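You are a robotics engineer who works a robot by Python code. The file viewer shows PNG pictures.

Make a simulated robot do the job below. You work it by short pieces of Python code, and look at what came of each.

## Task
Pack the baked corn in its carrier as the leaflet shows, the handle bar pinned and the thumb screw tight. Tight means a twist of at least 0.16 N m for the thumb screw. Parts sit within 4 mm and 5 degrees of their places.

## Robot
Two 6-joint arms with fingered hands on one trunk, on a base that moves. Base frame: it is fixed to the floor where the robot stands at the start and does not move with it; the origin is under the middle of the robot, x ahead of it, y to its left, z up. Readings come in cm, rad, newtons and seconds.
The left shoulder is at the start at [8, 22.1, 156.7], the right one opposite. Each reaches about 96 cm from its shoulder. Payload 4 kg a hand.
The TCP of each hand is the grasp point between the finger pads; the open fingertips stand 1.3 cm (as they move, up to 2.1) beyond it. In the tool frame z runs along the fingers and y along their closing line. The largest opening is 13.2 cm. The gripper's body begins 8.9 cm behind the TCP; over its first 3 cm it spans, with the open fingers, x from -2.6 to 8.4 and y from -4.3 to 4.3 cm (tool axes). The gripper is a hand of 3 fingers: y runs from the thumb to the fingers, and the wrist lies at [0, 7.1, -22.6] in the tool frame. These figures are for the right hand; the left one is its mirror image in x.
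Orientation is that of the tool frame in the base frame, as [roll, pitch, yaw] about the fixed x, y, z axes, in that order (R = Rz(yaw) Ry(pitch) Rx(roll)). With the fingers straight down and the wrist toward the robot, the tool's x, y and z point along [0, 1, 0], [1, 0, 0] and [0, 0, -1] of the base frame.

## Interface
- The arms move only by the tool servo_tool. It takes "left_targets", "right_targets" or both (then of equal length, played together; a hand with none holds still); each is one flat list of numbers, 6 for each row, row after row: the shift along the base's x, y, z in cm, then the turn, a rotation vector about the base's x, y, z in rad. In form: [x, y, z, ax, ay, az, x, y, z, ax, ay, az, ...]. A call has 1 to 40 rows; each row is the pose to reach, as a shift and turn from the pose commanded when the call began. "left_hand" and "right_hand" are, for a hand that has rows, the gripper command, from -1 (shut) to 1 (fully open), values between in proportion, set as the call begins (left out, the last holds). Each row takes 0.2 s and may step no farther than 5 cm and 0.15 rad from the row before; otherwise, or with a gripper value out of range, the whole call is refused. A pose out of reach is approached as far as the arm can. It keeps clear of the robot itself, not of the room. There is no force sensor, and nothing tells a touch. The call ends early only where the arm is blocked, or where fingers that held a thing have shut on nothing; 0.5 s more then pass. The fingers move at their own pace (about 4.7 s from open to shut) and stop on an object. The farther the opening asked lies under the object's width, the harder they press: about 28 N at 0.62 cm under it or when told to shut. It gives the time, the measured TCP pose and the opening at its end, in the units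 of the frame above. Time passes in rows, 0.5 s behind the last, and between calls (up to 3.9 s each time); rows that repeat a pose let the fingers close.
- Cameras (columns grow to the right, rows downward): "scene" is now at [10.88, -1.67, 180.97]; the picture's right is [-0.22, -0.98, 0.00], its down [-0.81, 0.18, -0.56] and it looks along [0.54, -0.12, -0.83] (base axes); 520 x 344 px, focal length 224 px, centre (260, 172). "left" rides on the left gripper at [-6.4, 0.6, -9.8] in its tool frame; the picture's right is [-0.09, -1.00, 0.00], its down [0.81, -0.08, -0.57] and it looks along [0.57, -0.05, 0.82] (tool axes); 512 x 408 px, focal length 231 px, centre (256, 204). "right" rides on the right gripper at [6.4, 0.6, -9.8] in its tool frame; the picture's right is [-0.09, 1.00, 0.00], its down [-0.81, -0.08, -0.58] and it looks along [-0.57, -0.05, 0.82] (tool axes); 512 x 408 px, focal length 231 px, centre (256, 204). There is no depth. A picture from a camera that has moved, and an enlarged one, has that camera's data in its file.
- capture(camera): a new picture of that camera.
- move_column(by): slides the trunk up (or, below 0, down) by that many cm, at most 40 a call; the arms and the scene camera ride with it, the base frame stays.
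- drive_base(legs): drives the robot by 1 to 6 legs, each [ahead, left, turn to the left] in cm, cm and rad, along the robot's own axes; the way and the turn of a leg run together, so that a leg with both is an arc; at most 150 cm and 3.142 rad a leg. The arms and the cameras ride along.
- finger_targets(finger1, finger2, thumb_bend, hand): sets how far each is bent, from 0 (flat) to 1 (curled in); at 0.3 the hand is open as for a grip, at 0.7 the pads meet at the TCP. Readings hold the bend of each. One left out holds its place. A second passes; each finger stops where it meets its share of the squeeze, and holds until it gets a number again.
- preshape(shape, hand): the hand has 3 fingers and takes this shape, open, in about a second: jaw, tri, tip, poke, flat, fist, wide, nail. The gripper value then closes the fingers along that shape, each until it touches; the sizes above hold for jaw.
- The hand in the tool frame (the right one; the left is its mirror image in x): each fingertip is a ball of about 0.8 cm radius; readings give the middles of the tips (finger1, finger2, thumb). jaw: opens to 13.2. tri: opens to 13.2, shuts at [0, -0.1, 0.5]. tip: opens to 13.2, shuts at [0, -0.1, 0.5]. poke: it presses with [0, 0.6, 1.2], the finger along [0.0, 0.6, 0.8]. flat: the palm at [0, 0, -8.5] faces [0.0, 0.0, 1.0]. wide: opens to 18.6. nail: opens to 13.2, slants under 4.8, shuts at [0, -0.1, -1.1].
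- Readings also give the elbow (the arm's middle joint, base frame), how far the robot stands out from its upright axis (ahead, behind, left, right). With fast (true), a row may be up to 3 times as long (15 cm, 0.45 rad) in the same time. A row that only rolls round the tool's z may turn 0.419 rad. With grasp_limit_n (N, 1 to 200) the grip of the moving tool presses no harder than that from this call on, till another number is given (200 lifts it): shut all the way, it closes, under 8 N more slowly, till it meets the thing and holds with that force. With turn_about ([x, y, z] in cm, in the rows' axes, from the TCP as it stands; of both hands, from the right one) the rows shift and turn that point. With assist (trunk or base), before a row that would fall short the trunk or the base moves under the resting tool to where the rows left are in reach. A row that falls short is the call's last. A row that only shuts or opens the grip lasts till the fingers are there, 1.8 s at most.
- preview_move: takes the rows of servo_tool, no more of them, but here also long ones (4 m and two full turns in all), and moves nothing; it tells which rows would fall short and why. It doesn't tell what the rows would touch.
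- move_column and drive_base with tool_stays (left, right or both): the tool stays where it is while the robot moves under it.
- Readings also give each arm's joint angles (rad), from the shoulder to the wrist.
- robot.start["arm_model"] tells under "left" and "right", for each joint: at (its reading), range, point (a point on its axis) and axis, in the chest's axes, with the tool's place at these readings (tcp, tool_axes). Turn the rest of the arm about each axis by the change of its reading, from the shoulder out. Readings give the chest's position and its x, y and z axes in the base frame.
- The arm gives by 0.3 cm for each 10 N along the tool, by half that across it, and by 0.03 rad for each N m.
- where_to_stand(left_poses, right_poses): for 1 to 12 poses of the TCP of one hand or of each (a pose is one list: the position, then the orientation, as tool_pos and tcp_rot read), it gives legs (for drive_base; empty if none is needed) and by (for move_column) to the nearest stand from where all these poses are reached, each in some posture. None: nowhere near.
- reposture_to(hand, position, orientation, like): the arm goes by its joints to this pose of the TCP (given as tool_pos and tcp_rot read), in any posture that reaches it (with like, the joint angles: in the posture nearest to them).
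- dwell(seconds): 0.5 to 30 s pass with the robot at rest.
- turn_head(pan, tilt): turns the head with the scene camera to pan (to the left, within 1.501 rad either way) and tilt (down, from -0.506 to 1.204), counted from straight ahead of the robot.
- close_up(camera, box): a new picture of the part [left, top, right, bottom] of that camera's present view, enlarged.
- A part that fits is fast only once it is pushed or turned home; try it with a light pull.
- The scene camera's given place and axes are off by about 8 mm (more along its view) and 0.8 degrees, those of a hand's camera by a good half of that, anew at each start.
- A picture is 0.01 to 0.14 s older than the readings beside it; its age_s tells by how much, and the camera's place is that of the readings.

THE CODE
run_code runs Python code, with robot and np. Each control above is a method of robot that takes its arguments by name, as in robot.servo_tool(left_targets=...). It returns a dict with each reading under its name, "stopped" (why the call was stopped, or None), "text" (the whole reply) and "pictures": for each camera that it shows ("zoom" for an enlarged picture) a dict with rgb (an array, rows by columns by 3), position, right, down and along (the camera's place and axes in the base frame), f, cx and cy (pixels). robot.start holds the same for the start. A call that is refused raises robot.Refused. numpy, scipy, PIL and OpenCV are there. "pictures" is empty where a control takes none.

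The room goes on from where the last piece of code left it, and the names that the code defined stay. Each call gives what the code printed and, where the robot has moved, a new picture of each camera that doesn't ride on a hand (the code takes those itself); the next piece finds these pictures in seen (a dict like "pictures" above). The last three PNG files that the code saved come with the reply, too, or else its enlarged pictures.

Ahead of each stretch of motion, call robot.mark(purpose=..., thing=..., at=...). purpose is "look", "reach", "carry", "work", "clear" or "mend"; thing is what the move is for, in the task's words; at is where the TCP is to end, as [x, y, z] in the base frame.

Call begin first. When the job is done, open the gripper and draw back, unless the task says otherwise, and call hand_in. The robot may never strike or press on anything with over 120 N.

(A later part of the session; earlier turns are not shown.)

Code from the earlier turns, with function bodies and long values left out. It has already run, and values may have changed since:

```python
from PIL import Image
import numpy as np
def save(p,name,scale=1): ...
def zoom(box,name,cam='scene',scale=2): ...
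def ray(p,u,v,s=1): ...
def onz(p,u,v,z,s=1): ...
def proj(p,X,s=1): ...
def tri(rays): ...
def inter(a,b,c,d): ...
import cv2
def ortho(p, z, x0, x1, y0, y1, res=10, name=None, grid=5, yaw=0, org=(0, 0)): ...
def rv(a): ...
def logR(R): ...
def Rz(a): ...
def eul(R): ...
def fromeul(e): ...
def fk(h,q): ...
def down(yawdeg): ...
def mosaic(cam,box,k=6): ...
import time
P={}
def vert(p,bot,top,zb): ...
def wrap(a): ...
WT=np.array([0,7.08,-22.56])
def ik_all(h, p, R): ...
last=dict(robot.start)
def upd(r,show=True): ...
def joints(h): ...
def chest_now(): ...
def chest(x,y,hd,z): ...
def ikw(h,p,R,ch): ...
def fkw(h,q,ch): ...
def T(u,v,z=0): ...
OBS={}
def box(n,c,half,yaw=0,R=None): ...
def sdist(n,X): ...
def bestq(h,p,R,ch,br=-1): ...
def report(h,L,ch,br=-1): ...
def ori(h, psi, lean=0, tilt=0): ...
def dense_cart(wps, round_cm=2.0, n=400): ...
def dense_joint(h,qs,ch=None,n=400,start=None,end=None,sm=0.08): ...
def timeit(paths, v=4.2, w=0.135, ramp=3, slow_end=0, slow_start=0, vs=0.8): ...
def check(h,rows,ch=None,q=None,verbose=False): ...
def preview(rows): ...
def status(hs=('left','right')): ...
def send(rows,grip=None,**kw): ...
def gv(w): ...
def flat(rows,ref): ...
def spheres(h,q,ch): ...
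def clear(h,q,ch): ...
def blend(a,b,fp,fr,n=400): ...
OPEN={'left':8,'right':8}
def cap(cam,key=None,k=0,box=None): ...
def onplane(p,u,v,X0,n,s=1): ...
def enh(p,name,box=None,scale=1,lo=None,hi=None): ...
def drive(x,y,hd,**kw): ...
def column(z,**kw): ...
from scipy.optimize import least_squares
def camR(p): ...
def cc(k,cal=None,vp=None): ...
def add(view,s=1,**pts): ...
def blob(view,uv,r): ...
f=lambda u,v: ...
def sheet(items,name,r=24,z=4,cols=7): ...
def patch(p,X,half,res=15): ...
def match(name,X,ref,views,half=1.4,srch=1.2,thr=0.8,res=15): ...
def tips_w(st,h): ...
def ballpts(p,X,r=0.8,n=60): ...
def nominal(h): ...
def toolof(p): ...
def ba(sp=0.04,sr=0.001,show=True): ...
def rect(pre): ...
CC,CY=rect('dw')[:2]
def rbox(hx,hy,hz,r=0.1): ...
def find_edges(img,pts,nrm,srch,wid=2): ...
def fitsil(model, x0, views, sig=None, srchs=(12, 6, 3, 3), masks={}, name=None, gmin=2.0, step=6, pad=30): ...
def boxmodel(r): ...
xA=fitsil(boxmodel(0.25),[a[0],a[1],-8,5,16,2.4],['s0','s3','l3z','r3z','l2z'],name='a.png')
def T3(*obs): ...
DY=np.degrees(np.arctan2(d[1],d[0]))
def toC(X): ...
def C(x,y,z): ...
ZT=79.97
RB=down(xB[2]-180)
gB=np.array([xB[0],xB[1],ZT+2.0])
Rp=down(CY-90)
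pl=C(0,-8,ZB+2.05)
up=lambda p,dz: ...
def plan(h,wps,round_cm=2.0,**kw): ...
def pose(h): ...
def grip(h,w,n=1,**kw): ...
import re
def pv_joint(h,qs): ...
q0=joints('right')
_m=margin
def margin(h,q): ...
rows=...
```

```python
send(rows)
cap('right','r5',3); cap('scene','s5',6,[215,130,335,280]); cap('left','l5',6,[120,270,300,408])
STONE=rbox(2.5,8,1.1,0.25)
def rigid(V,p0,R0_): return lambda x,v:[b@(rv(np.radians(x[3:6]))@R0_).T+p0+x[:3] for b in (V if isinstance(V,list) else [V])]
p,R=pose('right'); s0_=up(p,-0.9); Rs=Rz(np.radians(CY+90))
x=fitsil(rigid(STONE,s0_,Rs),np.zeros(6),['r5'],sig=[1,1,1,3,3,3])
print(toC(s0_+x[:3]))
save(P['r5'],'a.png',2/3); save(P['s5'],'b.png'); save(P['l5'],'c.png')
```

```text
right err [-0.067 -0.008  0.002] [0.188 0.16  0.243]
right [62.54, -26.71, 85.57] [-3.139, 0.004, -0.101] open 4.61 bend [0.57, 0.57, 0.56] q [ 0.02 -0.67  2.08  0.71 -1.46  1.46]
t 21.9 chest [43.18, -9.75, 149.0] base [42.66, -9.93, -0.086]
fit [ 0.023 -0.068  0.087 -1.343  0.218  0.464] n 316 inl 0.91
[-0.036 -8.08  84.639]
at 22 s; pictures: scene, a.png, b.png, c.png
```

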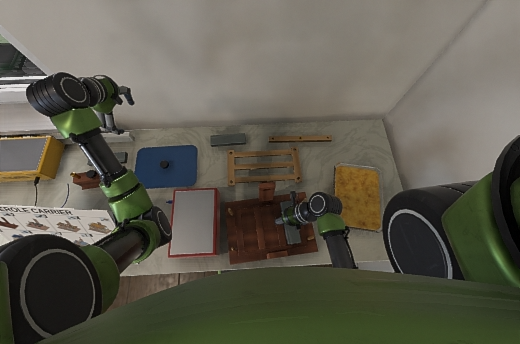

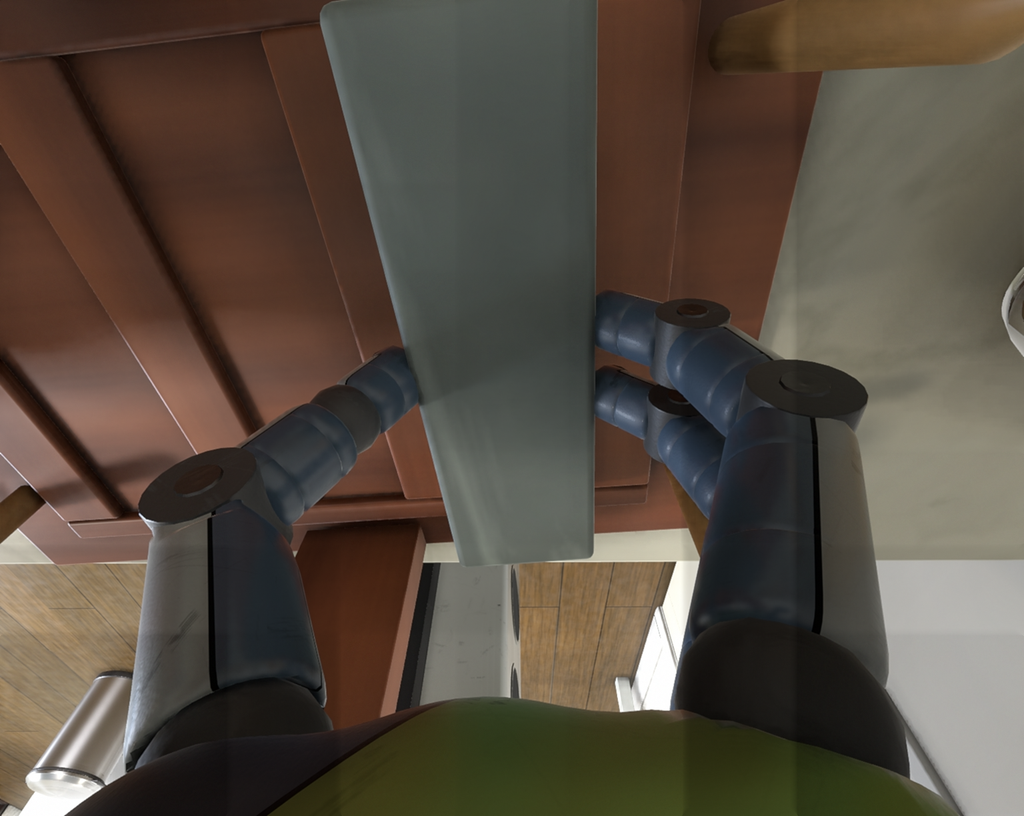

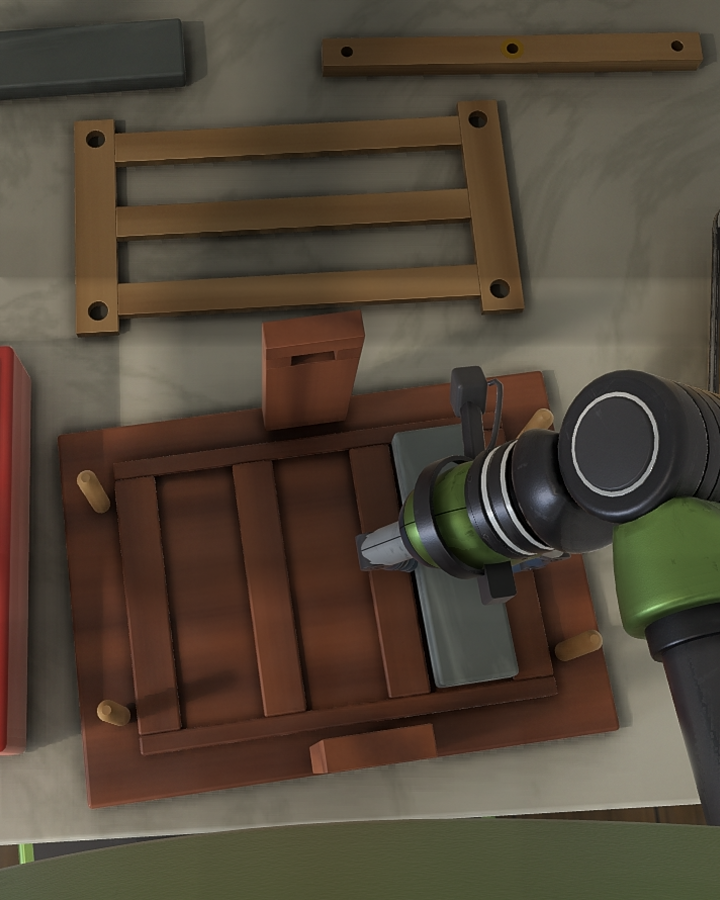

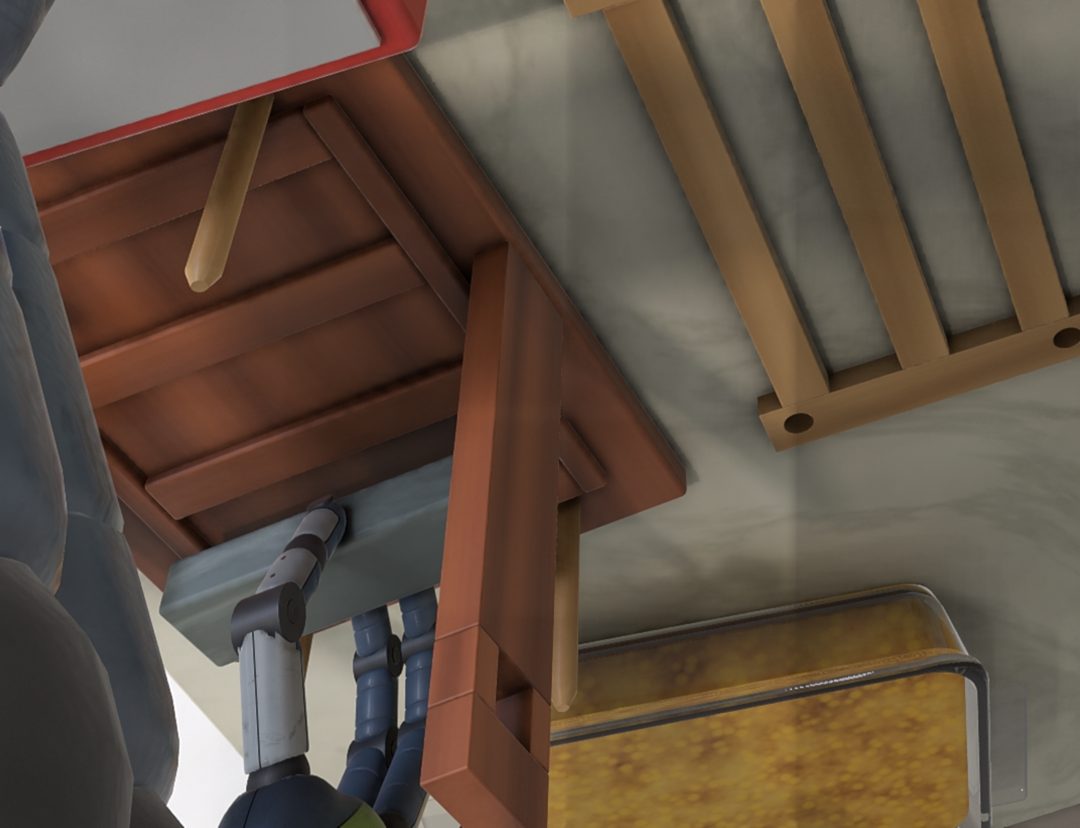

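```python
def overlay(v,polys,name,scale=1,box=None,col=(0,255,0),gain=1.4):
    p=cc(v); im=p['rgb']; l,t=(0,0) if box is None else box[:2]
    if box is not None: im=im[box[1]:box[3],box[0]:box[2]]
    im=cv2.resize((im*gain).clip(0,255).astype(np.uint8),None,fx=scale,fy=scale,interpolation=cv2.INTER_CUBIC if scale>1 else cv2.INTER_AREA)
    for L in polys:
        L=np.array(L,float)
        if ((L-p['position'])@p['along']).min()<0.5: continue
        cv2.polylines(im,[np.int32(((proj(p,L)-[l,t])*scale-0.5)*16)],False,col,1,cv2.LINE_AA,4)
    Image.fromarray(im).save(name)
def crect(x0,x1,y0,y1,z): return [C(x0,y0,z),C(x1,y0,z),C(x1,y1,z),C(x0,y1,z),C(x0,y0,z)]
POCK=[crect(-8.15,8.15,y-2.65,y+2.65,82.0) for y in(-8,0,8)]+[crect(-9.35,9.35,-13.35,13.35,82.0),crect(-11.95,11.95,-16.95,16.95,81.4)]
overlay('r5',POCK,'a.png',0.9,[0,0,1536,900])
x2=fitsil(rigid(STONE,s0_,Rs),np.zeros(6),['s5','l5'],sig=[1,1,1,3,3,3]); print(toC(s0_+x2[:3]))
```

```text
fit [-0.033  0.162  0.398  0.994  0.306  0.29 ] n 214 inl 0.78
[-0.115 -7.856 84.949]
at 22 s; pictures: a.png
```

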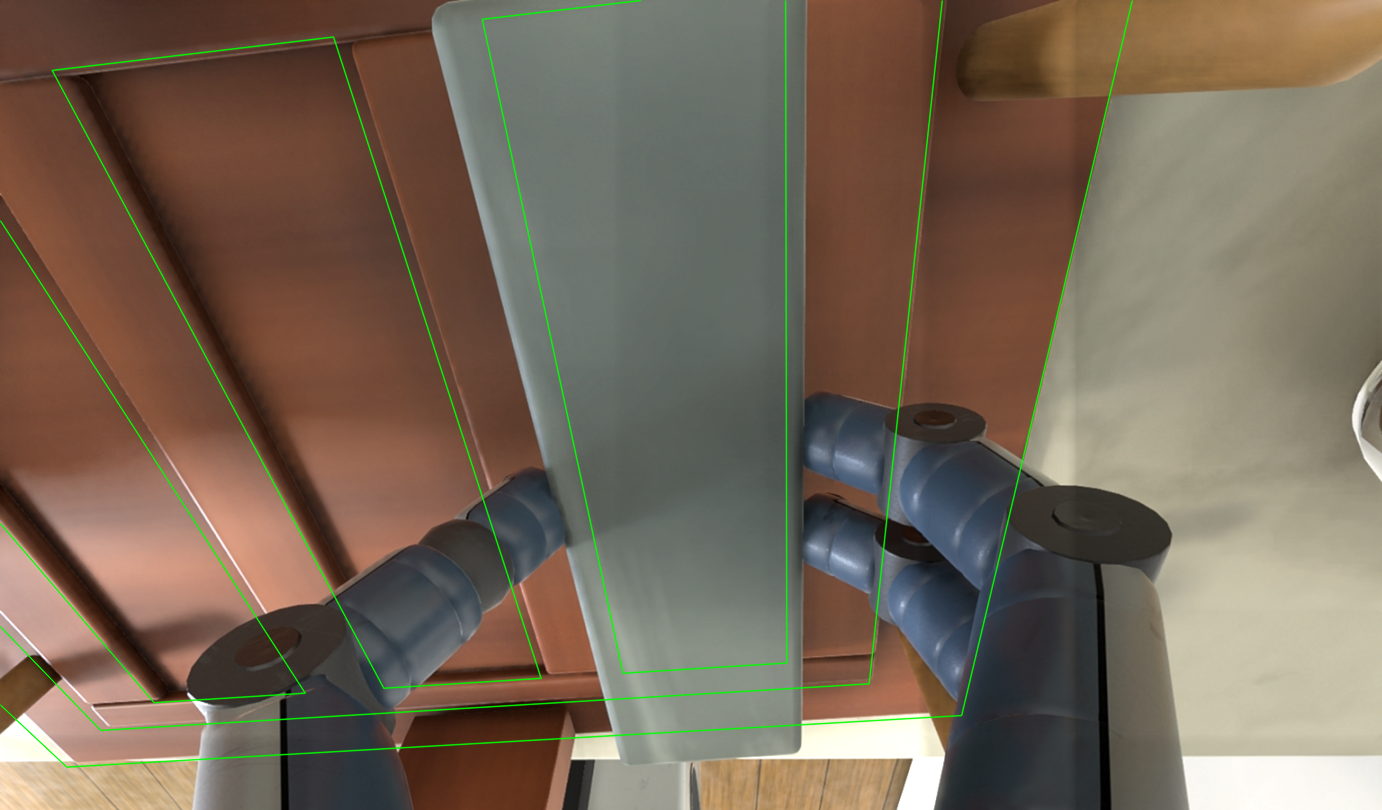

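```python
_t=np.linspace(0,2*np.pi,24,endpoint=False)
def lathe(prof): return np.concatenate([np.c_[r*np.cos(_t),r*np.sin(_t),np.full(len(_t),z)] for r,z in prof])
def carrier_parts(d):
    hx,hy,tb,hr,px0,px1,py,pz,dr,pk,pkx=d
    parts=[rbox(hx,hy,tb/2,0.2)+[0,0,tb/2]]
    for s_ in(-1,1): parts.append(rbox((px1-px0)/2,py,(pz-tb)/2,0.05)+[s_*(px0+px1)/2,0,(pz+tb)/2])
    for a in(-1,1):
        for b in(-1,1): parts.append(lathe([(dr,tb),(dr,9.4),(0.25,10.0)])+[a*6.81,b*14.41,0])
    for y in(-12,-4,4,12): parts.append(rbox(pkx,4-pk,hr/2,0.1)+[0,y,tb+hr/2])
    for s_ in(-1,1): parts.append(rbox(0.6,16-pk,hr/2,0.1)+[s_*(pkx+0.6),0,tb+hr/2])
    return parts
d0=[11.95,16.95,1.3,0.6,10.2,11.9,2.8,20.5,0.57,2.65,8.15]
def cm(x,v): return [b@Rz(np.radians(CY+x[2])).T+[CC[0]+x[0],CC[1]+x[1],ZT] for b in carrier_parts(x[3:])]
xc=fitsil(cm,[0,0,0]+d0,['s0','s3','r2z','l2z','l3z'],srchs=(7,4,3),step=10,gmin=1.2)
CD=xc[3:]; CARR=carrier_parts(CD)
for v in ('r5','s5','l5'):
    x=fitsil(rigid(CARR,np.array([CC[0],CC[1],ZT]),Rz(np.radians(CY))),np.zeros(6),[v],sig=[1,1,1,.2,.2,.5],srchs=(14,7,4,3) if v=='r5' else (6,4,3),step=8,gmin=1.2,name='a.png' if v=='r5' else None)
```

```text
fit [-0.006  0.007  0.025 12.    16.973  1.222  0.736 10.275 11.857  2.789 20.531  0.611  2.642  8.16 ] n 4226 inl 0.79
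fit [-0.049 -0.184 -0.02  -0.08  -0.014 -0.002] n 1087 inl 0.61
fit [-0.052  0.003  0.03   0.01  -0.139  0.01 ] n 836 inl 0.85
fit [-0.143 -0.079  0.103 -0.205 -0.29   0.388] n 916 inl 0.63
at 22 s; pictures: a.png
```

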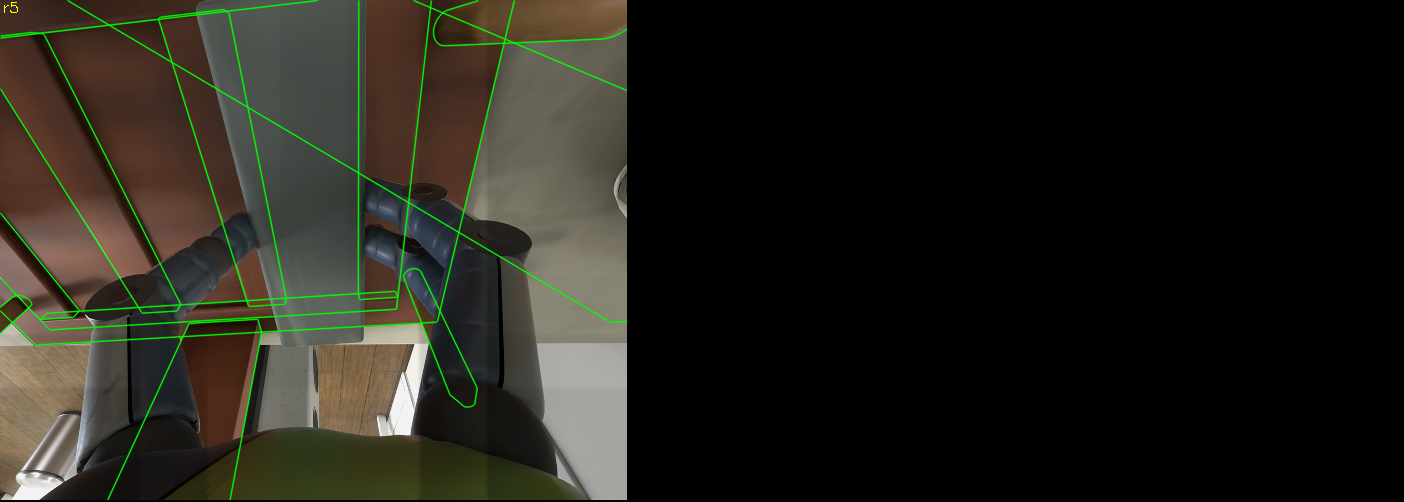

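```python
ZB=ZT+1.2
def front(model):
    def m(x,v):
        p=cc(v); key=(id(model),v)
        B=model(x,v)
        if key not in _FR: _FR[key]=[((b-p['position'])@p['along']).min()>0.7 for b in B]
        return [b for b,k in zip(B,_FR[key]) if k]
    _FR={}; return m
def seecarrier(v,name=None,srchs=None,parts=None,**kw):
    return fitsil(front(rigid(CARR if parts is None else [CARR[i] for i in parts],np.array([CC[0],CC[1],ZT]),Rz(np.radians(CY)))),np.zeros(6),[v],sig=[1,1,.3,.1,.1,.5],srchs=srchs or ((14,7,4,3) if P[v]['cam']!='scene' else (6,4,3)),step=8,gmin=1.2,name=name,**kw)
def rel(h,d,rot=(0,0,0),n=None,v=0.8,lead=2,grip=None,**kw):
    d=np.array(d,float); rot=np.radians(rot); n=n or int(max(1,np.ceil(np.linalg.norm(d)/v),np.ceil(np.linalg.norm(rot)/0.1)))
    tg=[]
    for i in range(1,n+1):
        t=i/n; t2=min(1,i/min(n,lead)); tg+=[d[0]*t2,d[1]*t2,d[2]*t,*(rot*t2)]
    p0=pose(h); a={h+'_targets':[float(x) for x in tg]}
    if grip is not None: a[h+'_hand']=float(max(-1,gv(grip)))
    r=upd(robot.servo_tool(**a,**kw)); p1=pose(h); print('moved',p1[0]-p0[0],np.degrees(logR(p1[1]@p0[1].T))); status([h]); return r
rel('right',[0,-0.12,-2.4],[0,-0.2,-0.4],n=4)
cap('right','r6',3); p,R=pose('right'); s0_=up(p,-0.9)
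x=fitsil(rigid(STONE,s0_,Rs),np.zeros(6),['r6'],sig=[1,1,1,3,3,3]); c_=seecarrier('r6'); print(toC(s0_+x[:3]-c_[:3]))
save(cap('left','l6',6,[130,310,216,390]),'a.png'); save(P['r6'],'b.png',0.5)
```

```text
moved [ 0.086 -0.145 -2.06 ] [-0.32  -0.209 -0.45 ]
right [62.7, -26.89, 83.37] [3.14, -0.002, -0.108] open 4.61 bend [0.57, 0.57, 0.56] q [ 0.02 -0.65  2.01  0.71 -1.41  1.43]
t 23.1 chest [43.15, -9.73, 149.02] base [42.66, -9.93, -0.086]
fit [ 0.02  -0.057  0.066  0.316 -0.08   0.021] n 317 inl 0.95
fit [ 0.013 -0.22   0.058 -0.077 -0.078  0.059] n 949 inl 0.58
[ 0.024 -7.988 82.5  ]
at 23 s; pictures: scene, a.png, b.png
```

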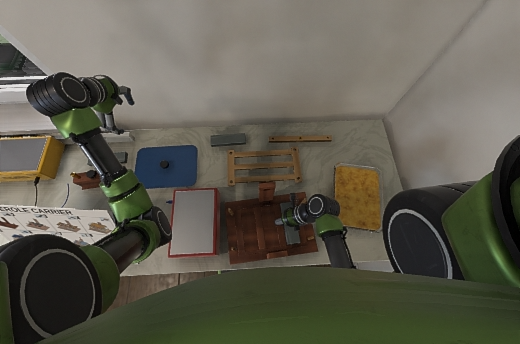

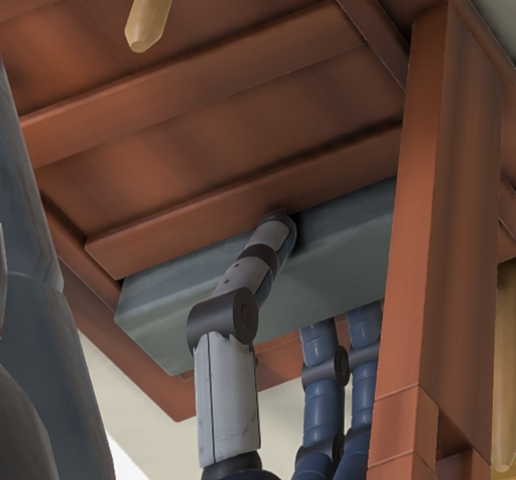

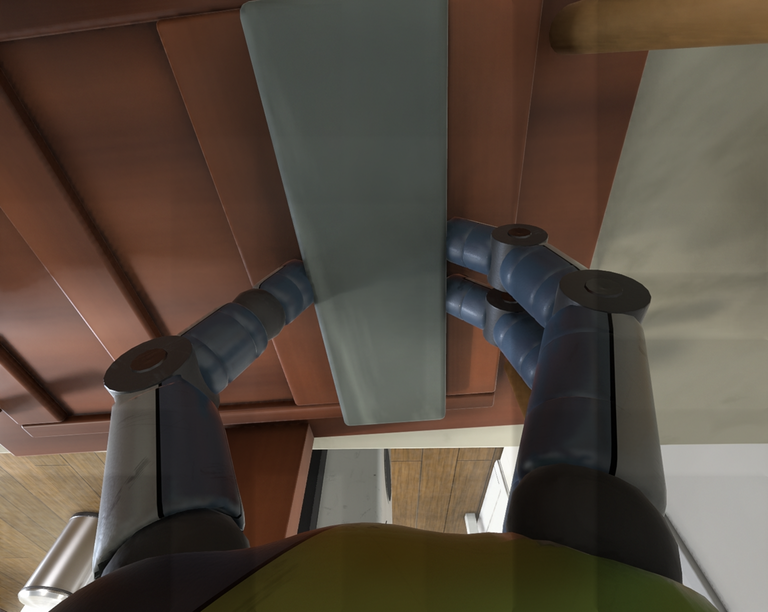

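```python
from scipy.optimize import minimize
for nm,a,b in (('FL',-1,1),('FR',-1,-1),('BL',1,1),('BR',1,-1)): box('dw'+nm,C(6.81*a,14.41*b,85),(0.6,0.6,5),CY)
box('dish',(66.3,-56.15,82.5),(15.7,9.8,2.6),DY)
def clear_all(h,q,ch,extra=None,skip=()):
    S,r,nm=spheres(h,q,ch)
    if extra is not None:
        p,R,_=fkw(h,q,ch); S=np.r_[S,p+extra[:,:3]@R.T]; r=np.r_[r,extra[:,3]]
    ks=[k for k in OBS if k not in skip]; c=np.array([OBS[k][0] for k in ks]);hf=np.array([OBS[k][1] for k in ks]);Rr=np.array([OBS[k][2] for k in ks])
    d=np.abs(np.einsum('ksi,kij->ksj',S[None]-c[:,None],Rr))-hf[:,None]
    return (np.linalg.norm(np.maximum(d,0),axis=-1)+np.minimum(d.max(-1),0)).min(0)-r
def optpath(h,qa,qb,ch=None,want=3.5,extra=None,init=None,N=22,level=0,skip=()):
    ch=ch or chest_now(); t=np.linspace(0,1,N); Bs=np.stack([np.sin(np.pi*k*t) for k in(1,2,3)],1); lin=np.linspace(qa,qb,N)
    da,db=clear_all(h,qa,ch,extra,skip),clear_all(h,qb,ch,extra,skip)
    W=np.minimum(want,np.minimum(da[None]+t[:,None]*12,db[None]+(1-t[:,None])*12))
    def res(x):
        Q=lin+Bs@x.reshape(3,6); F=[fkw(h,q,ch) for q in Q]; Pp=np.array([f[0] for f in F])
        r=[np.diff(Q,axis=0).ravel()*2,np.diff(Pp,axis=0).ravel()*0.12]
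        r.append(np.concatenate([np.maximum(0,W[i]-clear_all(h,q,ch,extra,skip)) for i,q in enumerate(Q)]))
        r.append(np.concatenate([np.maximum(0,0.1-margin(h,q))*25 for q in Q]))
        if level: r.append(np.array([f[1][:2,2] for f in F]).ravel()*level)
        return np.concatenate(r)
    s=least_squares(res,np.zeros(18) if init is None else np.r_[init,np.zeros(12)],max_nfev=30,diff_step=None)
    t=np.linspace(0,1,40); return list(np.linspace(qa,qb,40)+np.stack([np.sin(np.pi*k*t) for k in(1,2,3)],1)@s.x.reshape(3,6))
def nearq(h,p,R,q,ch=None):
    c=ikw(h,p,R,ch or chest_now()); return min(c,key=lambda x:np.abs(x-q).sum())
def jw(h,Q,ch=None): return [fkw(h,q,ch or chest_now())[:2] for q in Q]
robot.mark(purpose='clear',thing='stone in the right pocket',at=up(pl,5).tolist())
grip('right',6.4)
ch=chest_now(); gA=np.array([xA[0],xA[1],ZT+2.1]); RA=down(xA[2]-180)
qa=nearq('right',up(pl,5),Rp,joints('right')); qb=bestq('right',up(gA,5),RA,ch); print(qa,qb)
t0=time.time(); Q=optpath('right',qa,qb,init=[0.3,0.2,0,0,0,0]); print(time.time()-t0)
rows=plan('right',jw('right',Q)+[(gA,RA)],round_cm=1.5,slow_end=0.5); check('right',rows['right'],verbose=True); preview(rows)
```

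```text
right [62.69, -26.86, 83.43] [3.135, -0.004, -0.106] open 5.89 bend [0.51, 0.51, 0.53] q [ 0.03 -0.65  2.01  0.7  -1.41  1.43]
t 24.7 chest [43.14, -9.71, 149.0] base [42.66, -9.93, -0.086]
[[1.17, 3.81, 0.52], [-1.23, 3.86, 0.52], [0.04, -3.69, 0.39]]
[ 0.018 -0.682  2.172  0.702 -1.511  1.516] [-0.526  0.51   0.919 -0.486 -0.878 -2.341]
4.972844839096069
right 41 rows; margin(j,row) (0.11, 4, 9) clear (3.2, 'cam-postB', 14) maxstep 0.12 sing 0.69 q_end [-0.53  0.6   0.61 -0.6  -0.69 -2.18]
0 [ 62.7 -26.9  84.8] [ 0.03 -0.66  2.05  0.71 -1.44  1.45] (3.7, 'finger-dwBR')
1 [ 62.8 -26.8  87.6] [ 0.02 -0.68  2.14  0.7  -1.5   1.49] (3.8, 'cam-postB')
2 [ 63.5 -26.9  90.5] [ 0.01 -0.68  2.23  0.69 -1.59  1.43] (3.3, 'cam-postB')
3 [ 64.3 -27.   92.5] [ 0.01 -0.68  2.29  0.68 -1.66  1.34] (3.3, 'tip-dwBR')
4 [ 65.2 -27.2  94.2] [-0.   -0.67  2.34  0.66 -1.73  1.25] (4.2, 'tip-dwBR')
5 [ 66.2 -27.5  95.6] [-0.01 -0.65  2.37  0.63 -1.79  1.15] (5.0, 'tip-dwBR')
6 [ 67.5 -27.8  96.7] [-0.02 -0.63  2.4   0.59 -1.83  1.05] (5.9, 'tip-dwBR')
7 [ 69.1 -28.1  97.3] [-0.03 -0.6   2.4   0.55 -1.87  0.94] (5.7, 'tip-postB')
8 [ 70.9 -28.4  97.7] [-0.05 -0.57  2.39  0.5  -1.89  0.83] (4.6, 'tip-postB')
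9 [ 72.9 -28.6  97.8] [-0.06 -0.53  2.38  0.44 -1.9   0.71] (3.6, 'tip-postB')
10 [ 75.2 -28.8  97.8] [-0.08 -0.49  2.34  0.38 -1.9   0.59] (3.3, 'tip-postB')
11 [ 77.5 -28.9  97.6] [-0.1  -0.44  2.31  0.32 -1.9   0.47] (3.4, 'finger-postB')
12 [ 80.  -28.9  97.3] [-0.11 -0.39  2.26  0.25 -1.88  0.35] (3.6, 'finger-postB')
13 [ 82.4 -28.7  96.9] [-0.13 -0.34  2.21  0.18 -1.86  0.23] (3.6, 'cam-postB')
14 [ 84.8 -28.5  96.5] [-0.15 -0.29  2.15  0.11 -1.84  0.11] (3.2, 'cam-postB')
15 [ 87.2 -28.2  96. ] [-0.17 -0.24  2.09  0.05 -1.81 -0.01] (3.3, 'cam-postB')
16 [ 89.4 -27.7  95.6] [-0.18 -0.19  2.03 -0.01 -1.78 -0.13] (3.8, 'cam-postB')
17 [ 91.6 -27.2  95.1] [-0.2  -0.14  1.97 -0.08 -1.74 -0.24] (4.7, 'cam-postB')
18 [ 93.5 -26.6  94.6] [-0.21 -0.1   1.9  -0.13 -1.71 -0.35] (5.8, 'cam-postB')
19 [ 95.4 -26.   94.1] [-0.23 -0.05  1.84 -0.19 -1.67 -0.46] (7.1, 'cam-postB')
20 [ 97.  -25.3  93.6] [-0.24 -0.    1.78 -0.24 -1.63 -0.57] (8.0, 'fore-postB')
21 [ 98.4 -24.5  93.1] [-0.26  0.04  1.71 -0.28 -1.59 -0.68] (7.3, 'fore-postB')
22 [ 99.7 -23.7  92.5] [-0.27  0.08  1.65 -0.32 -1.55 -0.79] (6.8, 'fore-postB')
23 [100.7 -22.8  91.9] [-0.28  0.12  1.59 -0.35 -1.51 -0.9 ] (6.4, 'fore-postB')
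24 [101.4 -21.9  91.2] [-0.3   0.15  1.53 -0.38 -1.46 -1.01] (5.7, 'fore-postB')
25 [101.9 -20.8  90.5] [-0.31  0.18  1.48 -0.39 -1.42 -1.12] (5.3, 'fore-postB')
26 [102.1 -19.7  89.8] [-0.32  0.21  1.43 -0.39 -1.37 -1.23] (4.9, 'fore-postB')
27 [102.1 -18.5  89.1] [-0.34  0.24  1.38 -0.39 -1.33 -1.34] (4.6, 'fore-postB')
28 [102.1 -17.3  88.4] [-0.35  0.26  1.33 -0.38 -1.28 -1.45] (4.4, 'fore-postB')
29 [102.1 -16.2  87.9] [-0.37  0.28  1.29 -0.38 -1.23 -1.56] (4.2, 'fore-postB')
30 [102.2 -15.1  87.5] [-0.39  0.31  1.24 -0.38 -1.19 -1.66] (4.2, 'fore-postB')
31 [102.5 -14.2  87.1] [-0.41  0.34  1.2  -0.39 -1.14 -1.77] (4.3, 'fore-postB')
32 [102.8 -13.4  86.9] [-0.43  0.36  1.15 -0.4  -1.09 -1.87] (4.5, 'fore-postB')
33 [103.3 -12.7  86.7] [-0.45  0.39  1.1  -0.42 -1.05 -1.97] (4.8, 'fore-postB')
34 [103.8 -12.1  86.7] [-0.47  0.42  1.06 -0.43 -1.   -2.06] (5.2, 'fore-postB')
35 [104.4 -11.4  86.7] [-0.49  0.45  1.01 -0.45 -0.96 -2.16] (4.9, 'finger-backwall')
36 [105.1 -10.8  86.9] [-0.51  0.48  0.96 -0.47 -0.91 -2.26] (4.4, 'finger-backwall')
37 [105.7 -10.2  85.8] [-0.52  0.52  0.86 -0.51 -0.84 -2.3 ] (4.0, 'finger-backwall')
38 [105.7 -10.2  84. ] [-0.53  0.55  0.75 -0.54 -0.77 -2.26] (4.0, 'finger-backwall')
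39 [105.7 -10.2  82.9] [-0.53  0.58  0.67 -0.57 -0.73 -2.22] (4.0, 'finger-backwall')
40 [105.6 -10.2  82.1] [-0.53  0.6   0.61 -0.6  -0.69 -2.18] (4.0, 'finger-backwall')
right 41 rows; margin(j,row) (0.11, 4, 9) clear (3.2, 'cam-postB', 14) maxstep 0.12 sing 0.69 q_end [-0.53  0.6   0.61 -0.6  -0.69 -2.18]
every row is in reach
right fingertips at the last pose, as now bent (base frame): [[101.5, -10.7, 81.3], [101.9, -8.3, 81.3], [109.7, -10.8, 81.4]]
at 25 s; pictures: scene
```

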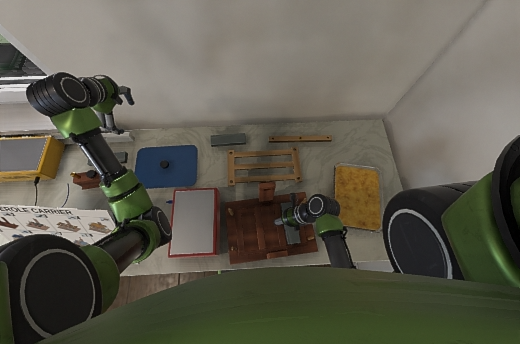

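```python
def spheres(h,q,ch):
    p,R,J=fkw(h,q,ch); sx=1 if h=='right' else -1; w=OPEN[h]/2+0.8; k=3.7+0.15*OPEN[h]
    t=np.linspace(0.3,1,5)[:,None]; t2=np.linspace(0,1,5)[:,None]
    F=np.array([(0,2.6,-17.2),(0,0,-12),(6.6*sx,0.6,-10.8),(-4.2*sx,0.6,-12.5),(1.2,w,0.5),(-1.2,w,0.5),(0,-w,0.5),(1.2,k,-4.5),(-1.2,k,-4.5),(0,-k-0.5,-4.5)])
    return np.r_[J[1]+(J[2]-J[1])*t,J[3]+(J[4]-J[3])*t2,p+F@R.T],np.array([7.5]*5+[6,5,4.5,5.5,6]+[4.5,4.6,2.6,1.8]+[0.8]*3+[1.4]*3),['upper']*5+['fore']*4+['wrist','neck','palm','cam','brk']+['tip']*3+['finger']*3
robot.mark(purpose='reach',thing='stone at the back',at=gA.tolist())
send({'right':rows['right'][:20]},grip={'right':gv(6.8)}); OPEN['right']=6.8
cap('right','r7',5,[0,0,512,350]); cap('scene','s7',6,[215,130,385,280])
send({'right':rows['right'][20:]})
save(cap('right','r8',3),'a.png',0.5); save(P['r7'],'b.png',0.4); save(P['s7'],'c.png')
print(fitsil(boxmodel(0.25),xA,['r8'],sig=[1,1,2,.001,.001,.001])[:2]-pose('right')[0][:2])
```

```text
right err [-0.114  0.144 -0.308] [-0.286  0.373 -0.064]
right [95.37, -25.68, 93.91] [2.425, 0.219, 2.145] open 6.79 bend [0.49, 0.49, 0.5] q [-0.24 -0.06  1.85 -0.19 -1.68 -0.46]
t 29.8 chest [43.22, -9.77, 149.02] base [42.66, -9.93, -0.086]
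right err [ 0.226 -0.07   0.101] [ 0.023  0.421 -0.251]
right [105.67, -10.13, 82.01] [3.133, -0.001, -1.729] open 6.79 bend [0.49, 0.49, 0.5] q [-0.52  0.58  0.64 -0.58 -0.72 -2.2 ]
t 34.8 chest [43.4, -9.54, 149.04] base [42.66, -9.93, -0.086]
fit [105.613 -10.233  -8.78    4.997  15.983   2.179] n 305 inl 0.89
[-0.247 -0.013]
at 35 s; pictures: scene, a.png, b.png, c.png
```

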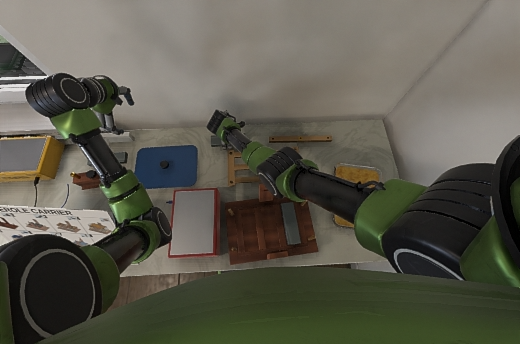

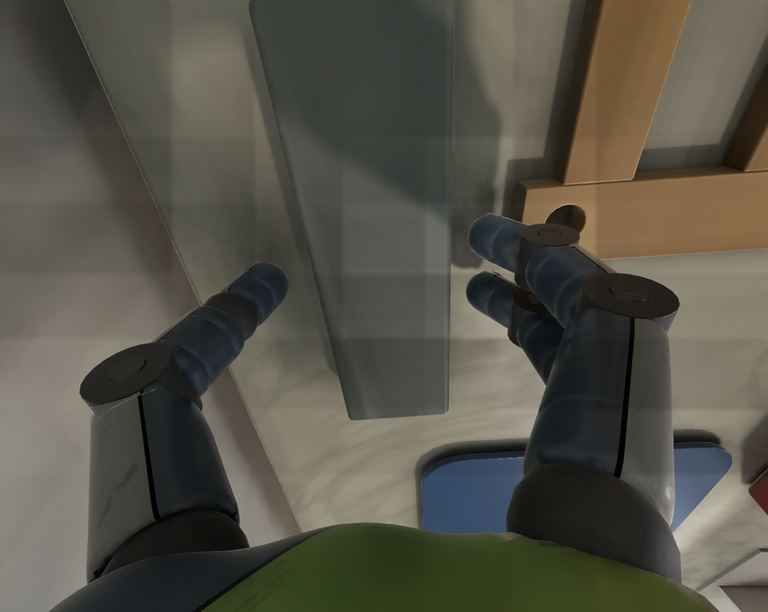

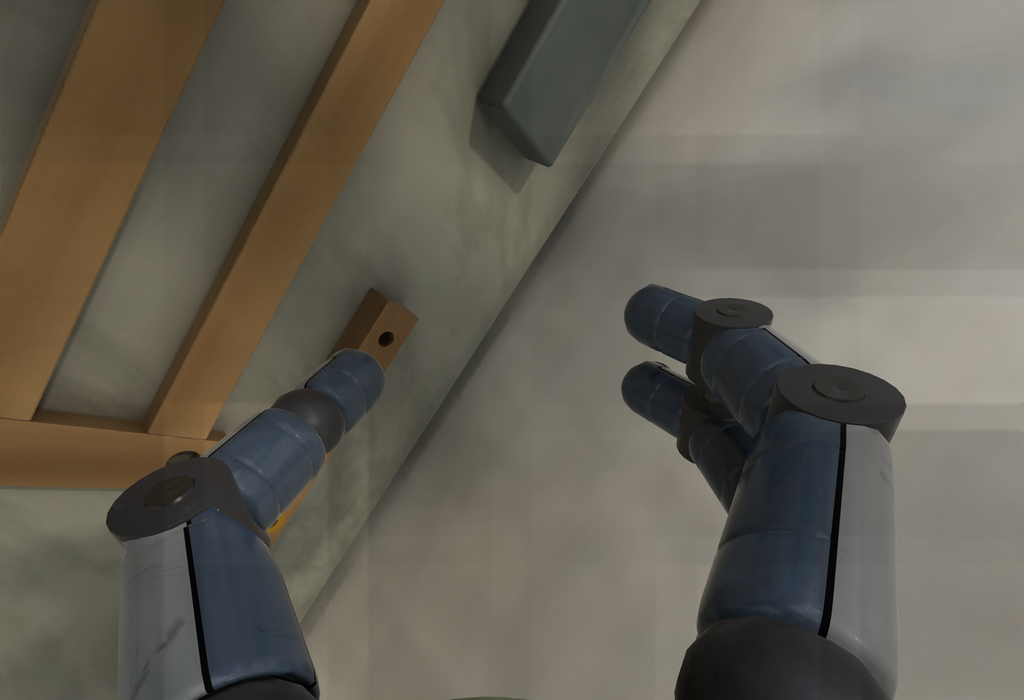

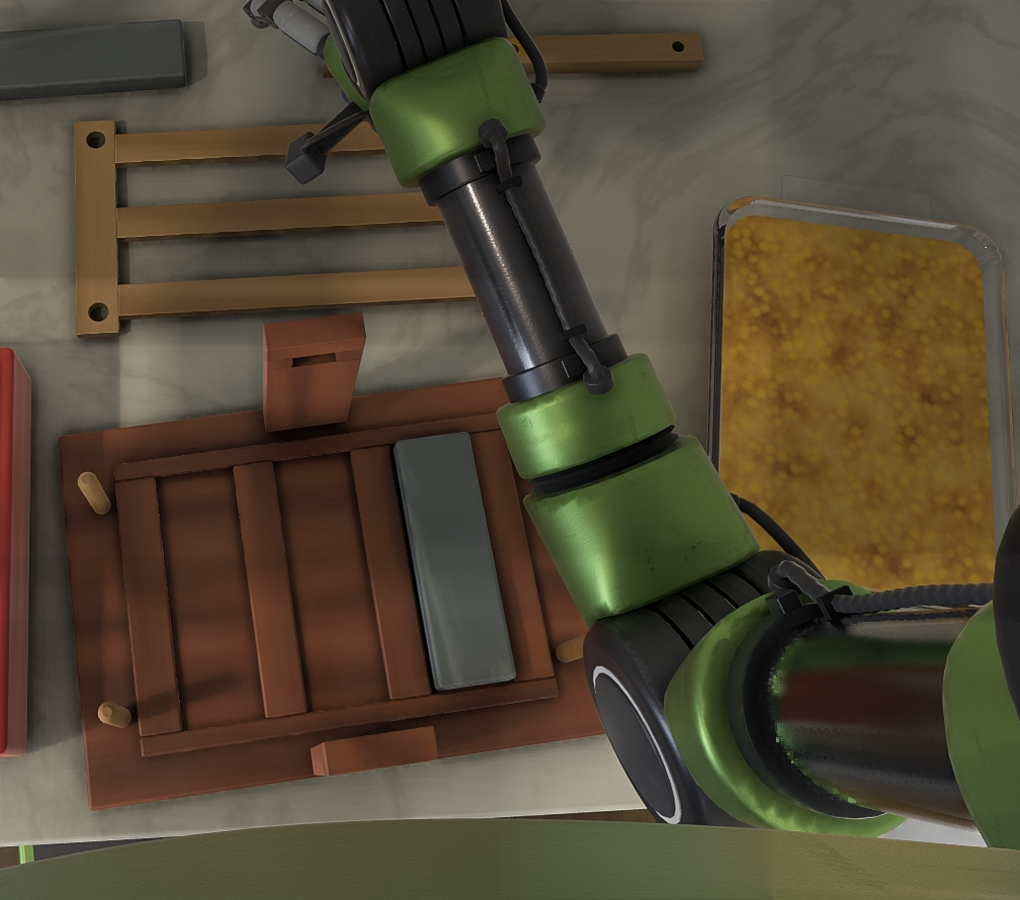

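```python
def pose(h):
    p,R=toolof(cap(h)); p2,R2=np.array(last[h+'_tool_pos']),fromeul(last[h+'_tcp_rot'])
    return (p+p2)/2,rv(logR(R2@R.T)/2)@R
grip('right',0)
c=onz(cc('s0'),600,183,82.2)
xC=fitsil(boxmodel(0.25),[c[0],c[1],-8,5,16,2.2],['s0','s3','l3z','l2z'],sig=[1,1,5,.001,.001,.001],name='a.png')
print('pinR',T3(('s0',590,203),('l3z',87,5,0.5)),T3(('s0',603,229),('l3z',91,8,0.5)),'holder',T3(('s0',640,211),('l3z',147,41,0.5)))
for uv in ((590,203),(460,217),(533,224)): print(onz(cc('s0'),*uv,90))
box('holder',(97.5,47,ZT+5.5),(3,9,5.5),-8); box('sill',T(113,130,89),(5,66,3),-10.4)
print(onz(cc('s0'),368,84,88),onz(cc('s0'),312,217,88))
gC=np.array([xC[0],xC[1],ZT+2.1]); RC=down(xC[2]-180); Rq=down(CY+90); plM=C(0,0,ZB+2.2); plL=C(0,8,ZB+2.2)
def score(h,L,ch,sg=0):
    m=9
    for p,R in L:
        q=bestq(h,p,R,ch)
        if q is None or q[5]*sg<0: return -9
        m=min(m,margin(h,q).min(),q[2]-0.4,clear_all(h,q,ch)[:10].min()/15)
    return round(float(m),2)
res=[]
for u in (34,37,40,43,46):
  for v in range(0,45,3):
    for hd in (-30,-20,-10,0,10,20):
      for z in (149,153,156):
        x,y,_=T(u,v); ch=chest(x,y,hd,z)
        a=score('left',[(gC,RC),(up(gC,14),RC)],ch,1)
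        if a<0: continue
        b=score('right',[(plM,Rq),(up(plM,10),Rq)],ch,-1); c=score('left',[(plL,Rq),(up(plL,10),Rq)],ch,1)
        res.append((min(a,b,c),a,b,c,u,v,hd,z))
res.sort(reverse=True); print(*res[:8],sep='\n'); print(*[r for r in res if r[-1]==149][:5],sep='\n')
```

```text
right [105.66, -10.21, 82.04] [3.132, -0.001, -1.729] open 4.54 bend [0.56, 0.56, 0.57] q [-0.52  0.58  0.65 -0.58 -0.72 -2.2 ]
t 37.1 chest [43.45, -9.54, 149.03] base [42.66, -9.93, -0.086]
[[1.16, 3.21, 0.51], [-1.22, 3.2, 0.48], [0.02, -2.92, 0.26]]
fit [108.751  43.455  -7.555   5.     16.      2.2  ] n 211 inl 0.70
pinR (array([99.262, 39.941, 89.647]), array([0.58, 0.58])) (array([99.093, 40.558, 86.381]), array([0.21, 0.21])) holder (array([100.832,  37.975,  86.146]), array([0.23, 0.23]))
[99.064 40.412 90.   ]
[99.915 51.314 90.   ]
[97.702 45.078 90.   ]
[120.98   62.858  88.   ] [104.753  65.263  88.   ]
(0.23, 0.23, 0.24, 0.3, 37, 18, -30, 156)
(0.23, 0.23, 0.23, 0.24, 40, 15, -30, 156)
(0.22, 0.22, 0.26, 0.33, 37, 21, -20, 156)
(0.22, 0.22, 0.25, 0.32, 43, 15, -10, 156)
(0.21, 0.21, 0.22, 0.33, 40, 21, -10, 156)
(0.19, 0.19, 0.23, 0.32, 40, 15, -20, 156)
(0.18, 0.18, 0.27, 0.34, 46, 15, 0, 156)
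(0.18, 0.18, 0.27, 0.31, 34, 24, -30, 156)
(0.06, 0.09, 0.06, 0.47, 34, 12, -20, 149)
(0.06, 0.08, 0.06, 0.46, 40, 12, 0, 149)
(0.06, 0.06, 0.13, 0.44, 37, 18, 0, 149)
(0.05, 0.06, 0.05, 0.46, 37, 12, -10, 149)
(0.03, 0.13, 0.03, 0.44, 34, 9, -30, 149)
at 37 s; pictures: scene, a.png
```

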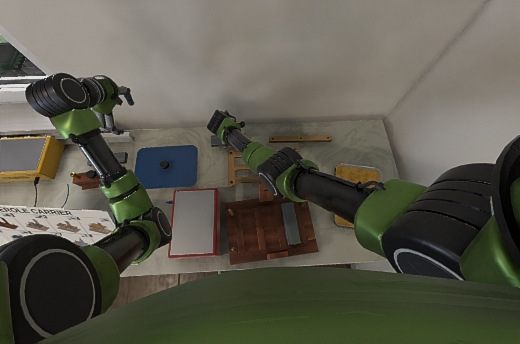

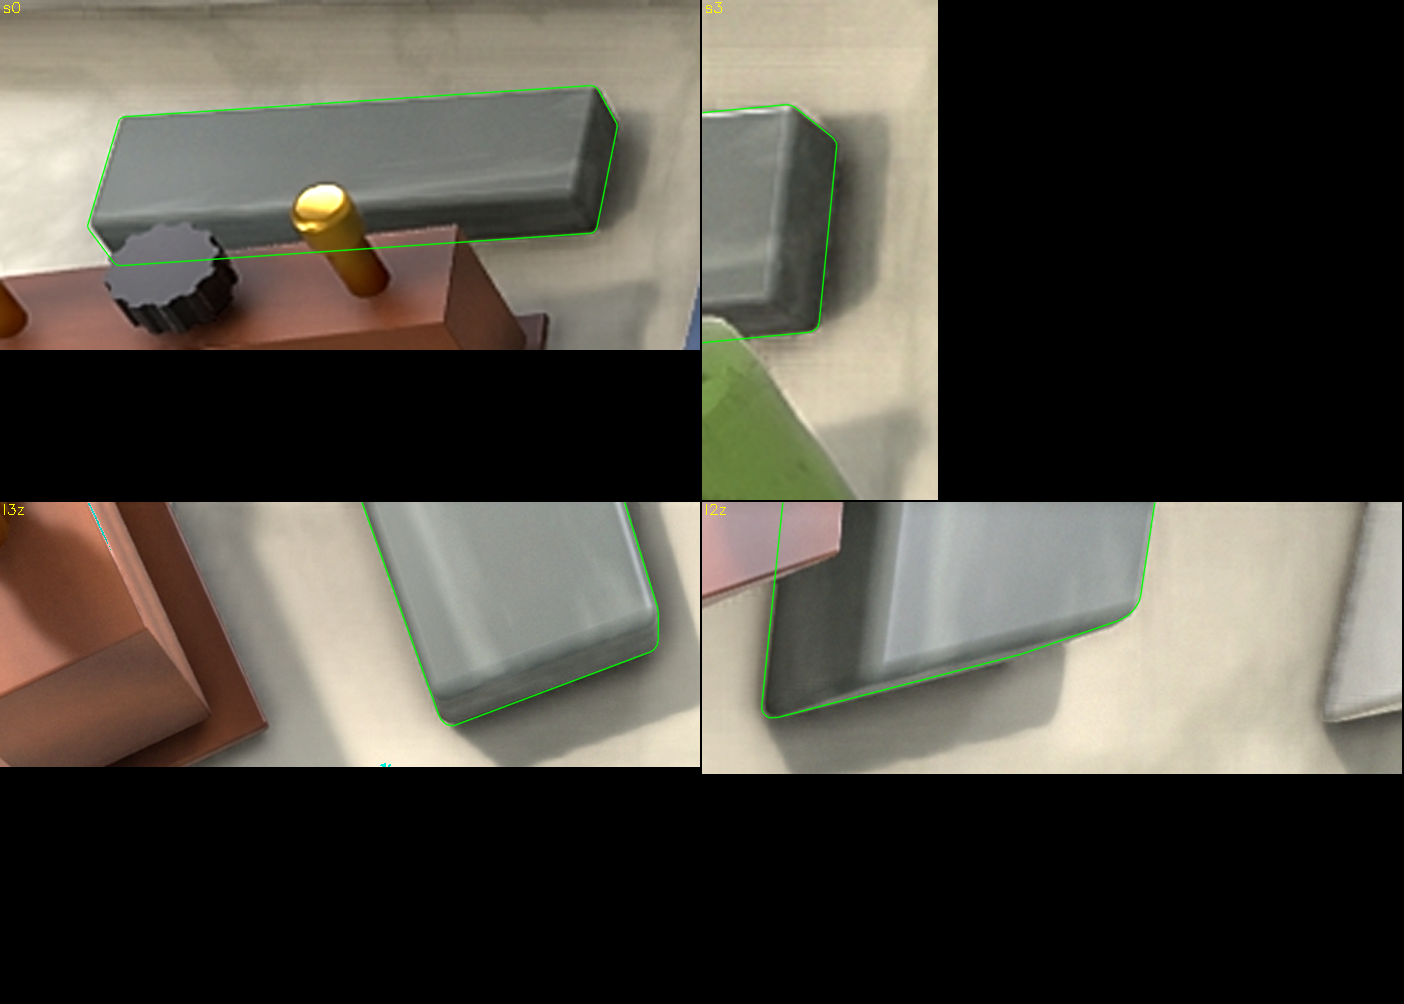

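```python
box('holder',(99.5,46,ZT+3.1),(2,8.5,3.1),-5); box('pins',(99.5,46,ZT+5),(1,6.5,5),-5); box('yellow',(115,77,ZT+4),(8.5,12.5,4.2),-10)
ST2=(45.0,7.0,-10,156)
for t in np.linspace(0,1,5):
    c=chest(43.3+(45-43.3)*t,-9.7+16.7*t,-5-5*t,156); print(clear('right',joints('right'),c),clear('left',joints('left'),c))
robot.mark(purpose='carry',thing='stone into the middle pocket',at=plM.tolist())
column(156); drive(*ST2[:3])
EXS=np.array([(x,y,0.9,1.3) for x in(-7,0,7) for y in(-1.4,1.4)])
p,R=pose('right')
rows=plan('right',[(C(22,15,94.5),ori('right',CY+125,0,-4)),(C(5,11,94.5),ori('right',CY+97,0,-4)),(C(0,3,93.5),Rq),(up(plM,8),Rq),(up(plM,2.0),Rq)],round_cm=1.5)
check('right',rows['right'],verbose=True); preview(rows)
def check_extra(h,rows,extra,skip=('table',)):
    best=(99,)
    for i,(p,R) in enumerate(rows):
        for n in OBS:
            if n not in skip: best=min(best,(round(float((sdist(n,p+extra[:,:3]@R.T)-extra[:,3]).min()),1),n,i))
    print('load',best)
check_extra('right',rows['right'],EXS)
save(cap('left','l9',4,[60,0,400,400]),'a.png',0.6)
```

```text
(3.0, 'finger-backwall') (12.3, 'finger-backwall')
(3.1, 'finger-backwall') (11.8, 'finger-backwall')
(3.2, 'finger-backwall') (9.8, 'upper-leaflet')
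(3.4, 'finger-backwall') (8.4, 'upper-leaflet')
(3.6, 'finger-backwall') (7.9, 'upper-leaflet')
left [102.42, 18.85, 120.71] [-3.029, 0.186, -2.088] open 8.07 bend [0.46, 0.46, 0.45] q [ 0.3   0.25  2.11  0.4  -1.6   2.5 ]
right [105.66, -10.46, 88.99] [3.133, -0.001, -1.729] open 4.54 bend [0.56, 0.56, 0.57] q [-0.52  0.58  0.66 -0.57 -0.72 -2.21]
t 38.5 chest [43.48, -9.58, 155.94] base [42.66, -9.93, -0.086]
left [106.19, 30.01, 120.63] [-3.027, 0.189, -2.176] open 8.07 bend [0.46, 0.46, 0.45] q [ 0.3   0.25  2.11  0.4  -1.61  2.5 ]
right [107.03, 0.9, 89.1] [3.134, 0.002, -1.817] open 4.54 bend [0.56, 0.56, 0.57] q [-0.52  0.58  0.67 -0.57 -0.72 -2.21]
t 40.9 chest [45.07, 6.88, 155.92] base [44.31, 6.99, -0.176]
right 17 rows; margin(j,row) (0.09, 4, 11) clear (1.0, 'cam-postF', 14) maxstep 0.19 sing 0.78 q_end [-0.45 -0.52  1.8  -0.64 -1.57 -1.09]
0 [105.9   0.6  89.4] [-0.53  0.53  0.74 -0.57 -0.78 -2.19] (4.5, 'finger-backwall')
1 [103.8  -0.2  89.9] [-0.53  0.45  0.91 -0.57 -0.89 -2.14] (6.5, 'finger-backwall')
2 [100.6  -1.3  90.8] [-0.54  0.34  1.1  -0.58 -1.04 -2.07] (9.6, 'finger-backwall')
3 [97.4 -2.4 91.7] [-0.55  0.25  1.25 -0.6  -1.18 -1.98] (11.6, 'tip-red')
4 [94.2 -3.6 92.5] [-0.56  0.17  1.39 -0.61 -1.31 -1.9 ] (9.2, 'tip-red')
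5 [91.  -4.7 93.4] [-0.57  0.1   1.51 -0.62 -1.43 -1.81] (7.2, 'tip-red')
6 [87.7 -5.8 94.2] [-0.57  0.02  1.62 -0.63 -1.54 -1.73] (6.0, 'tip-red')
7 [83.7 -6.6 94.5] [-0.59 -0.06  1.72 -0.63 -1.64 -1.62] (5.6, 'tip-red')
8 [79.7 -7.1 94.5] [-0.63 -0.15  1.81 -0.63 -1.73 -1.5 ] (5.6, 'tip-red')
9 [75.7 -7.6 94.5] [-0.67 -0.23  1.88 -0.62 -1.81 -1.37] (3.2, 'finger-postB')
10 [71.6 -8.2 94.5] [-0.72 -0.32  1.95 -0.59 -1.89 -1.22] (2.7, 'finger-postB')
11 [ 68.2 -10.2  94.3] [-0.72 -0.41  2.01 -0.58 -1.92 -1.13] (3.7, 'tip-dwBL')
12 [ 65.7 -13.4  93.8] [-0.67 -0.49  2.04 -0.6  -1.89 -1.11] (4.7, 'cam-postF')
13 [ 63.8 -16.7  92.7] [-0.56 -0.56  2.04 -0.62 -1.8  -1.13] (2.2, 'cam-postF')
14 [ 63.5 -18.7  89.4] [-0.46 -0.56  1.94 -0.64 -1.66 -1.15] (1.0, 'cam-postF')
15 [ 63.5 -18.8  86.7] [-0.45 -0.54  1.85 -0.64 -1.6  -1.11] (1.0, 'cam-postF')
16 [ 63.5 -18.8  85.4] [-0.45 -0.52  1.8  -0.64 -1.57 -1.09] (1.0, 'cam-postF')
right 17 rows; margin(j,row) (0.09, 4, 11) clear (1.0, 'cam-postF', 14) maxstep 0.19 sing 0.78 q_end [-0.45 -0.52  1.8  -0.64 -1.57 -1.09]
every row is in reach
right fingertips at the last pose, as now bent (base frame): [[62.6, -15.6, 84.9], [64.9, -15.8, 84.9], [63.1, -21.8, 85.1]]
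load (1.0, 'postB', 12)
at 41 s; pictures: scene, a.png
```

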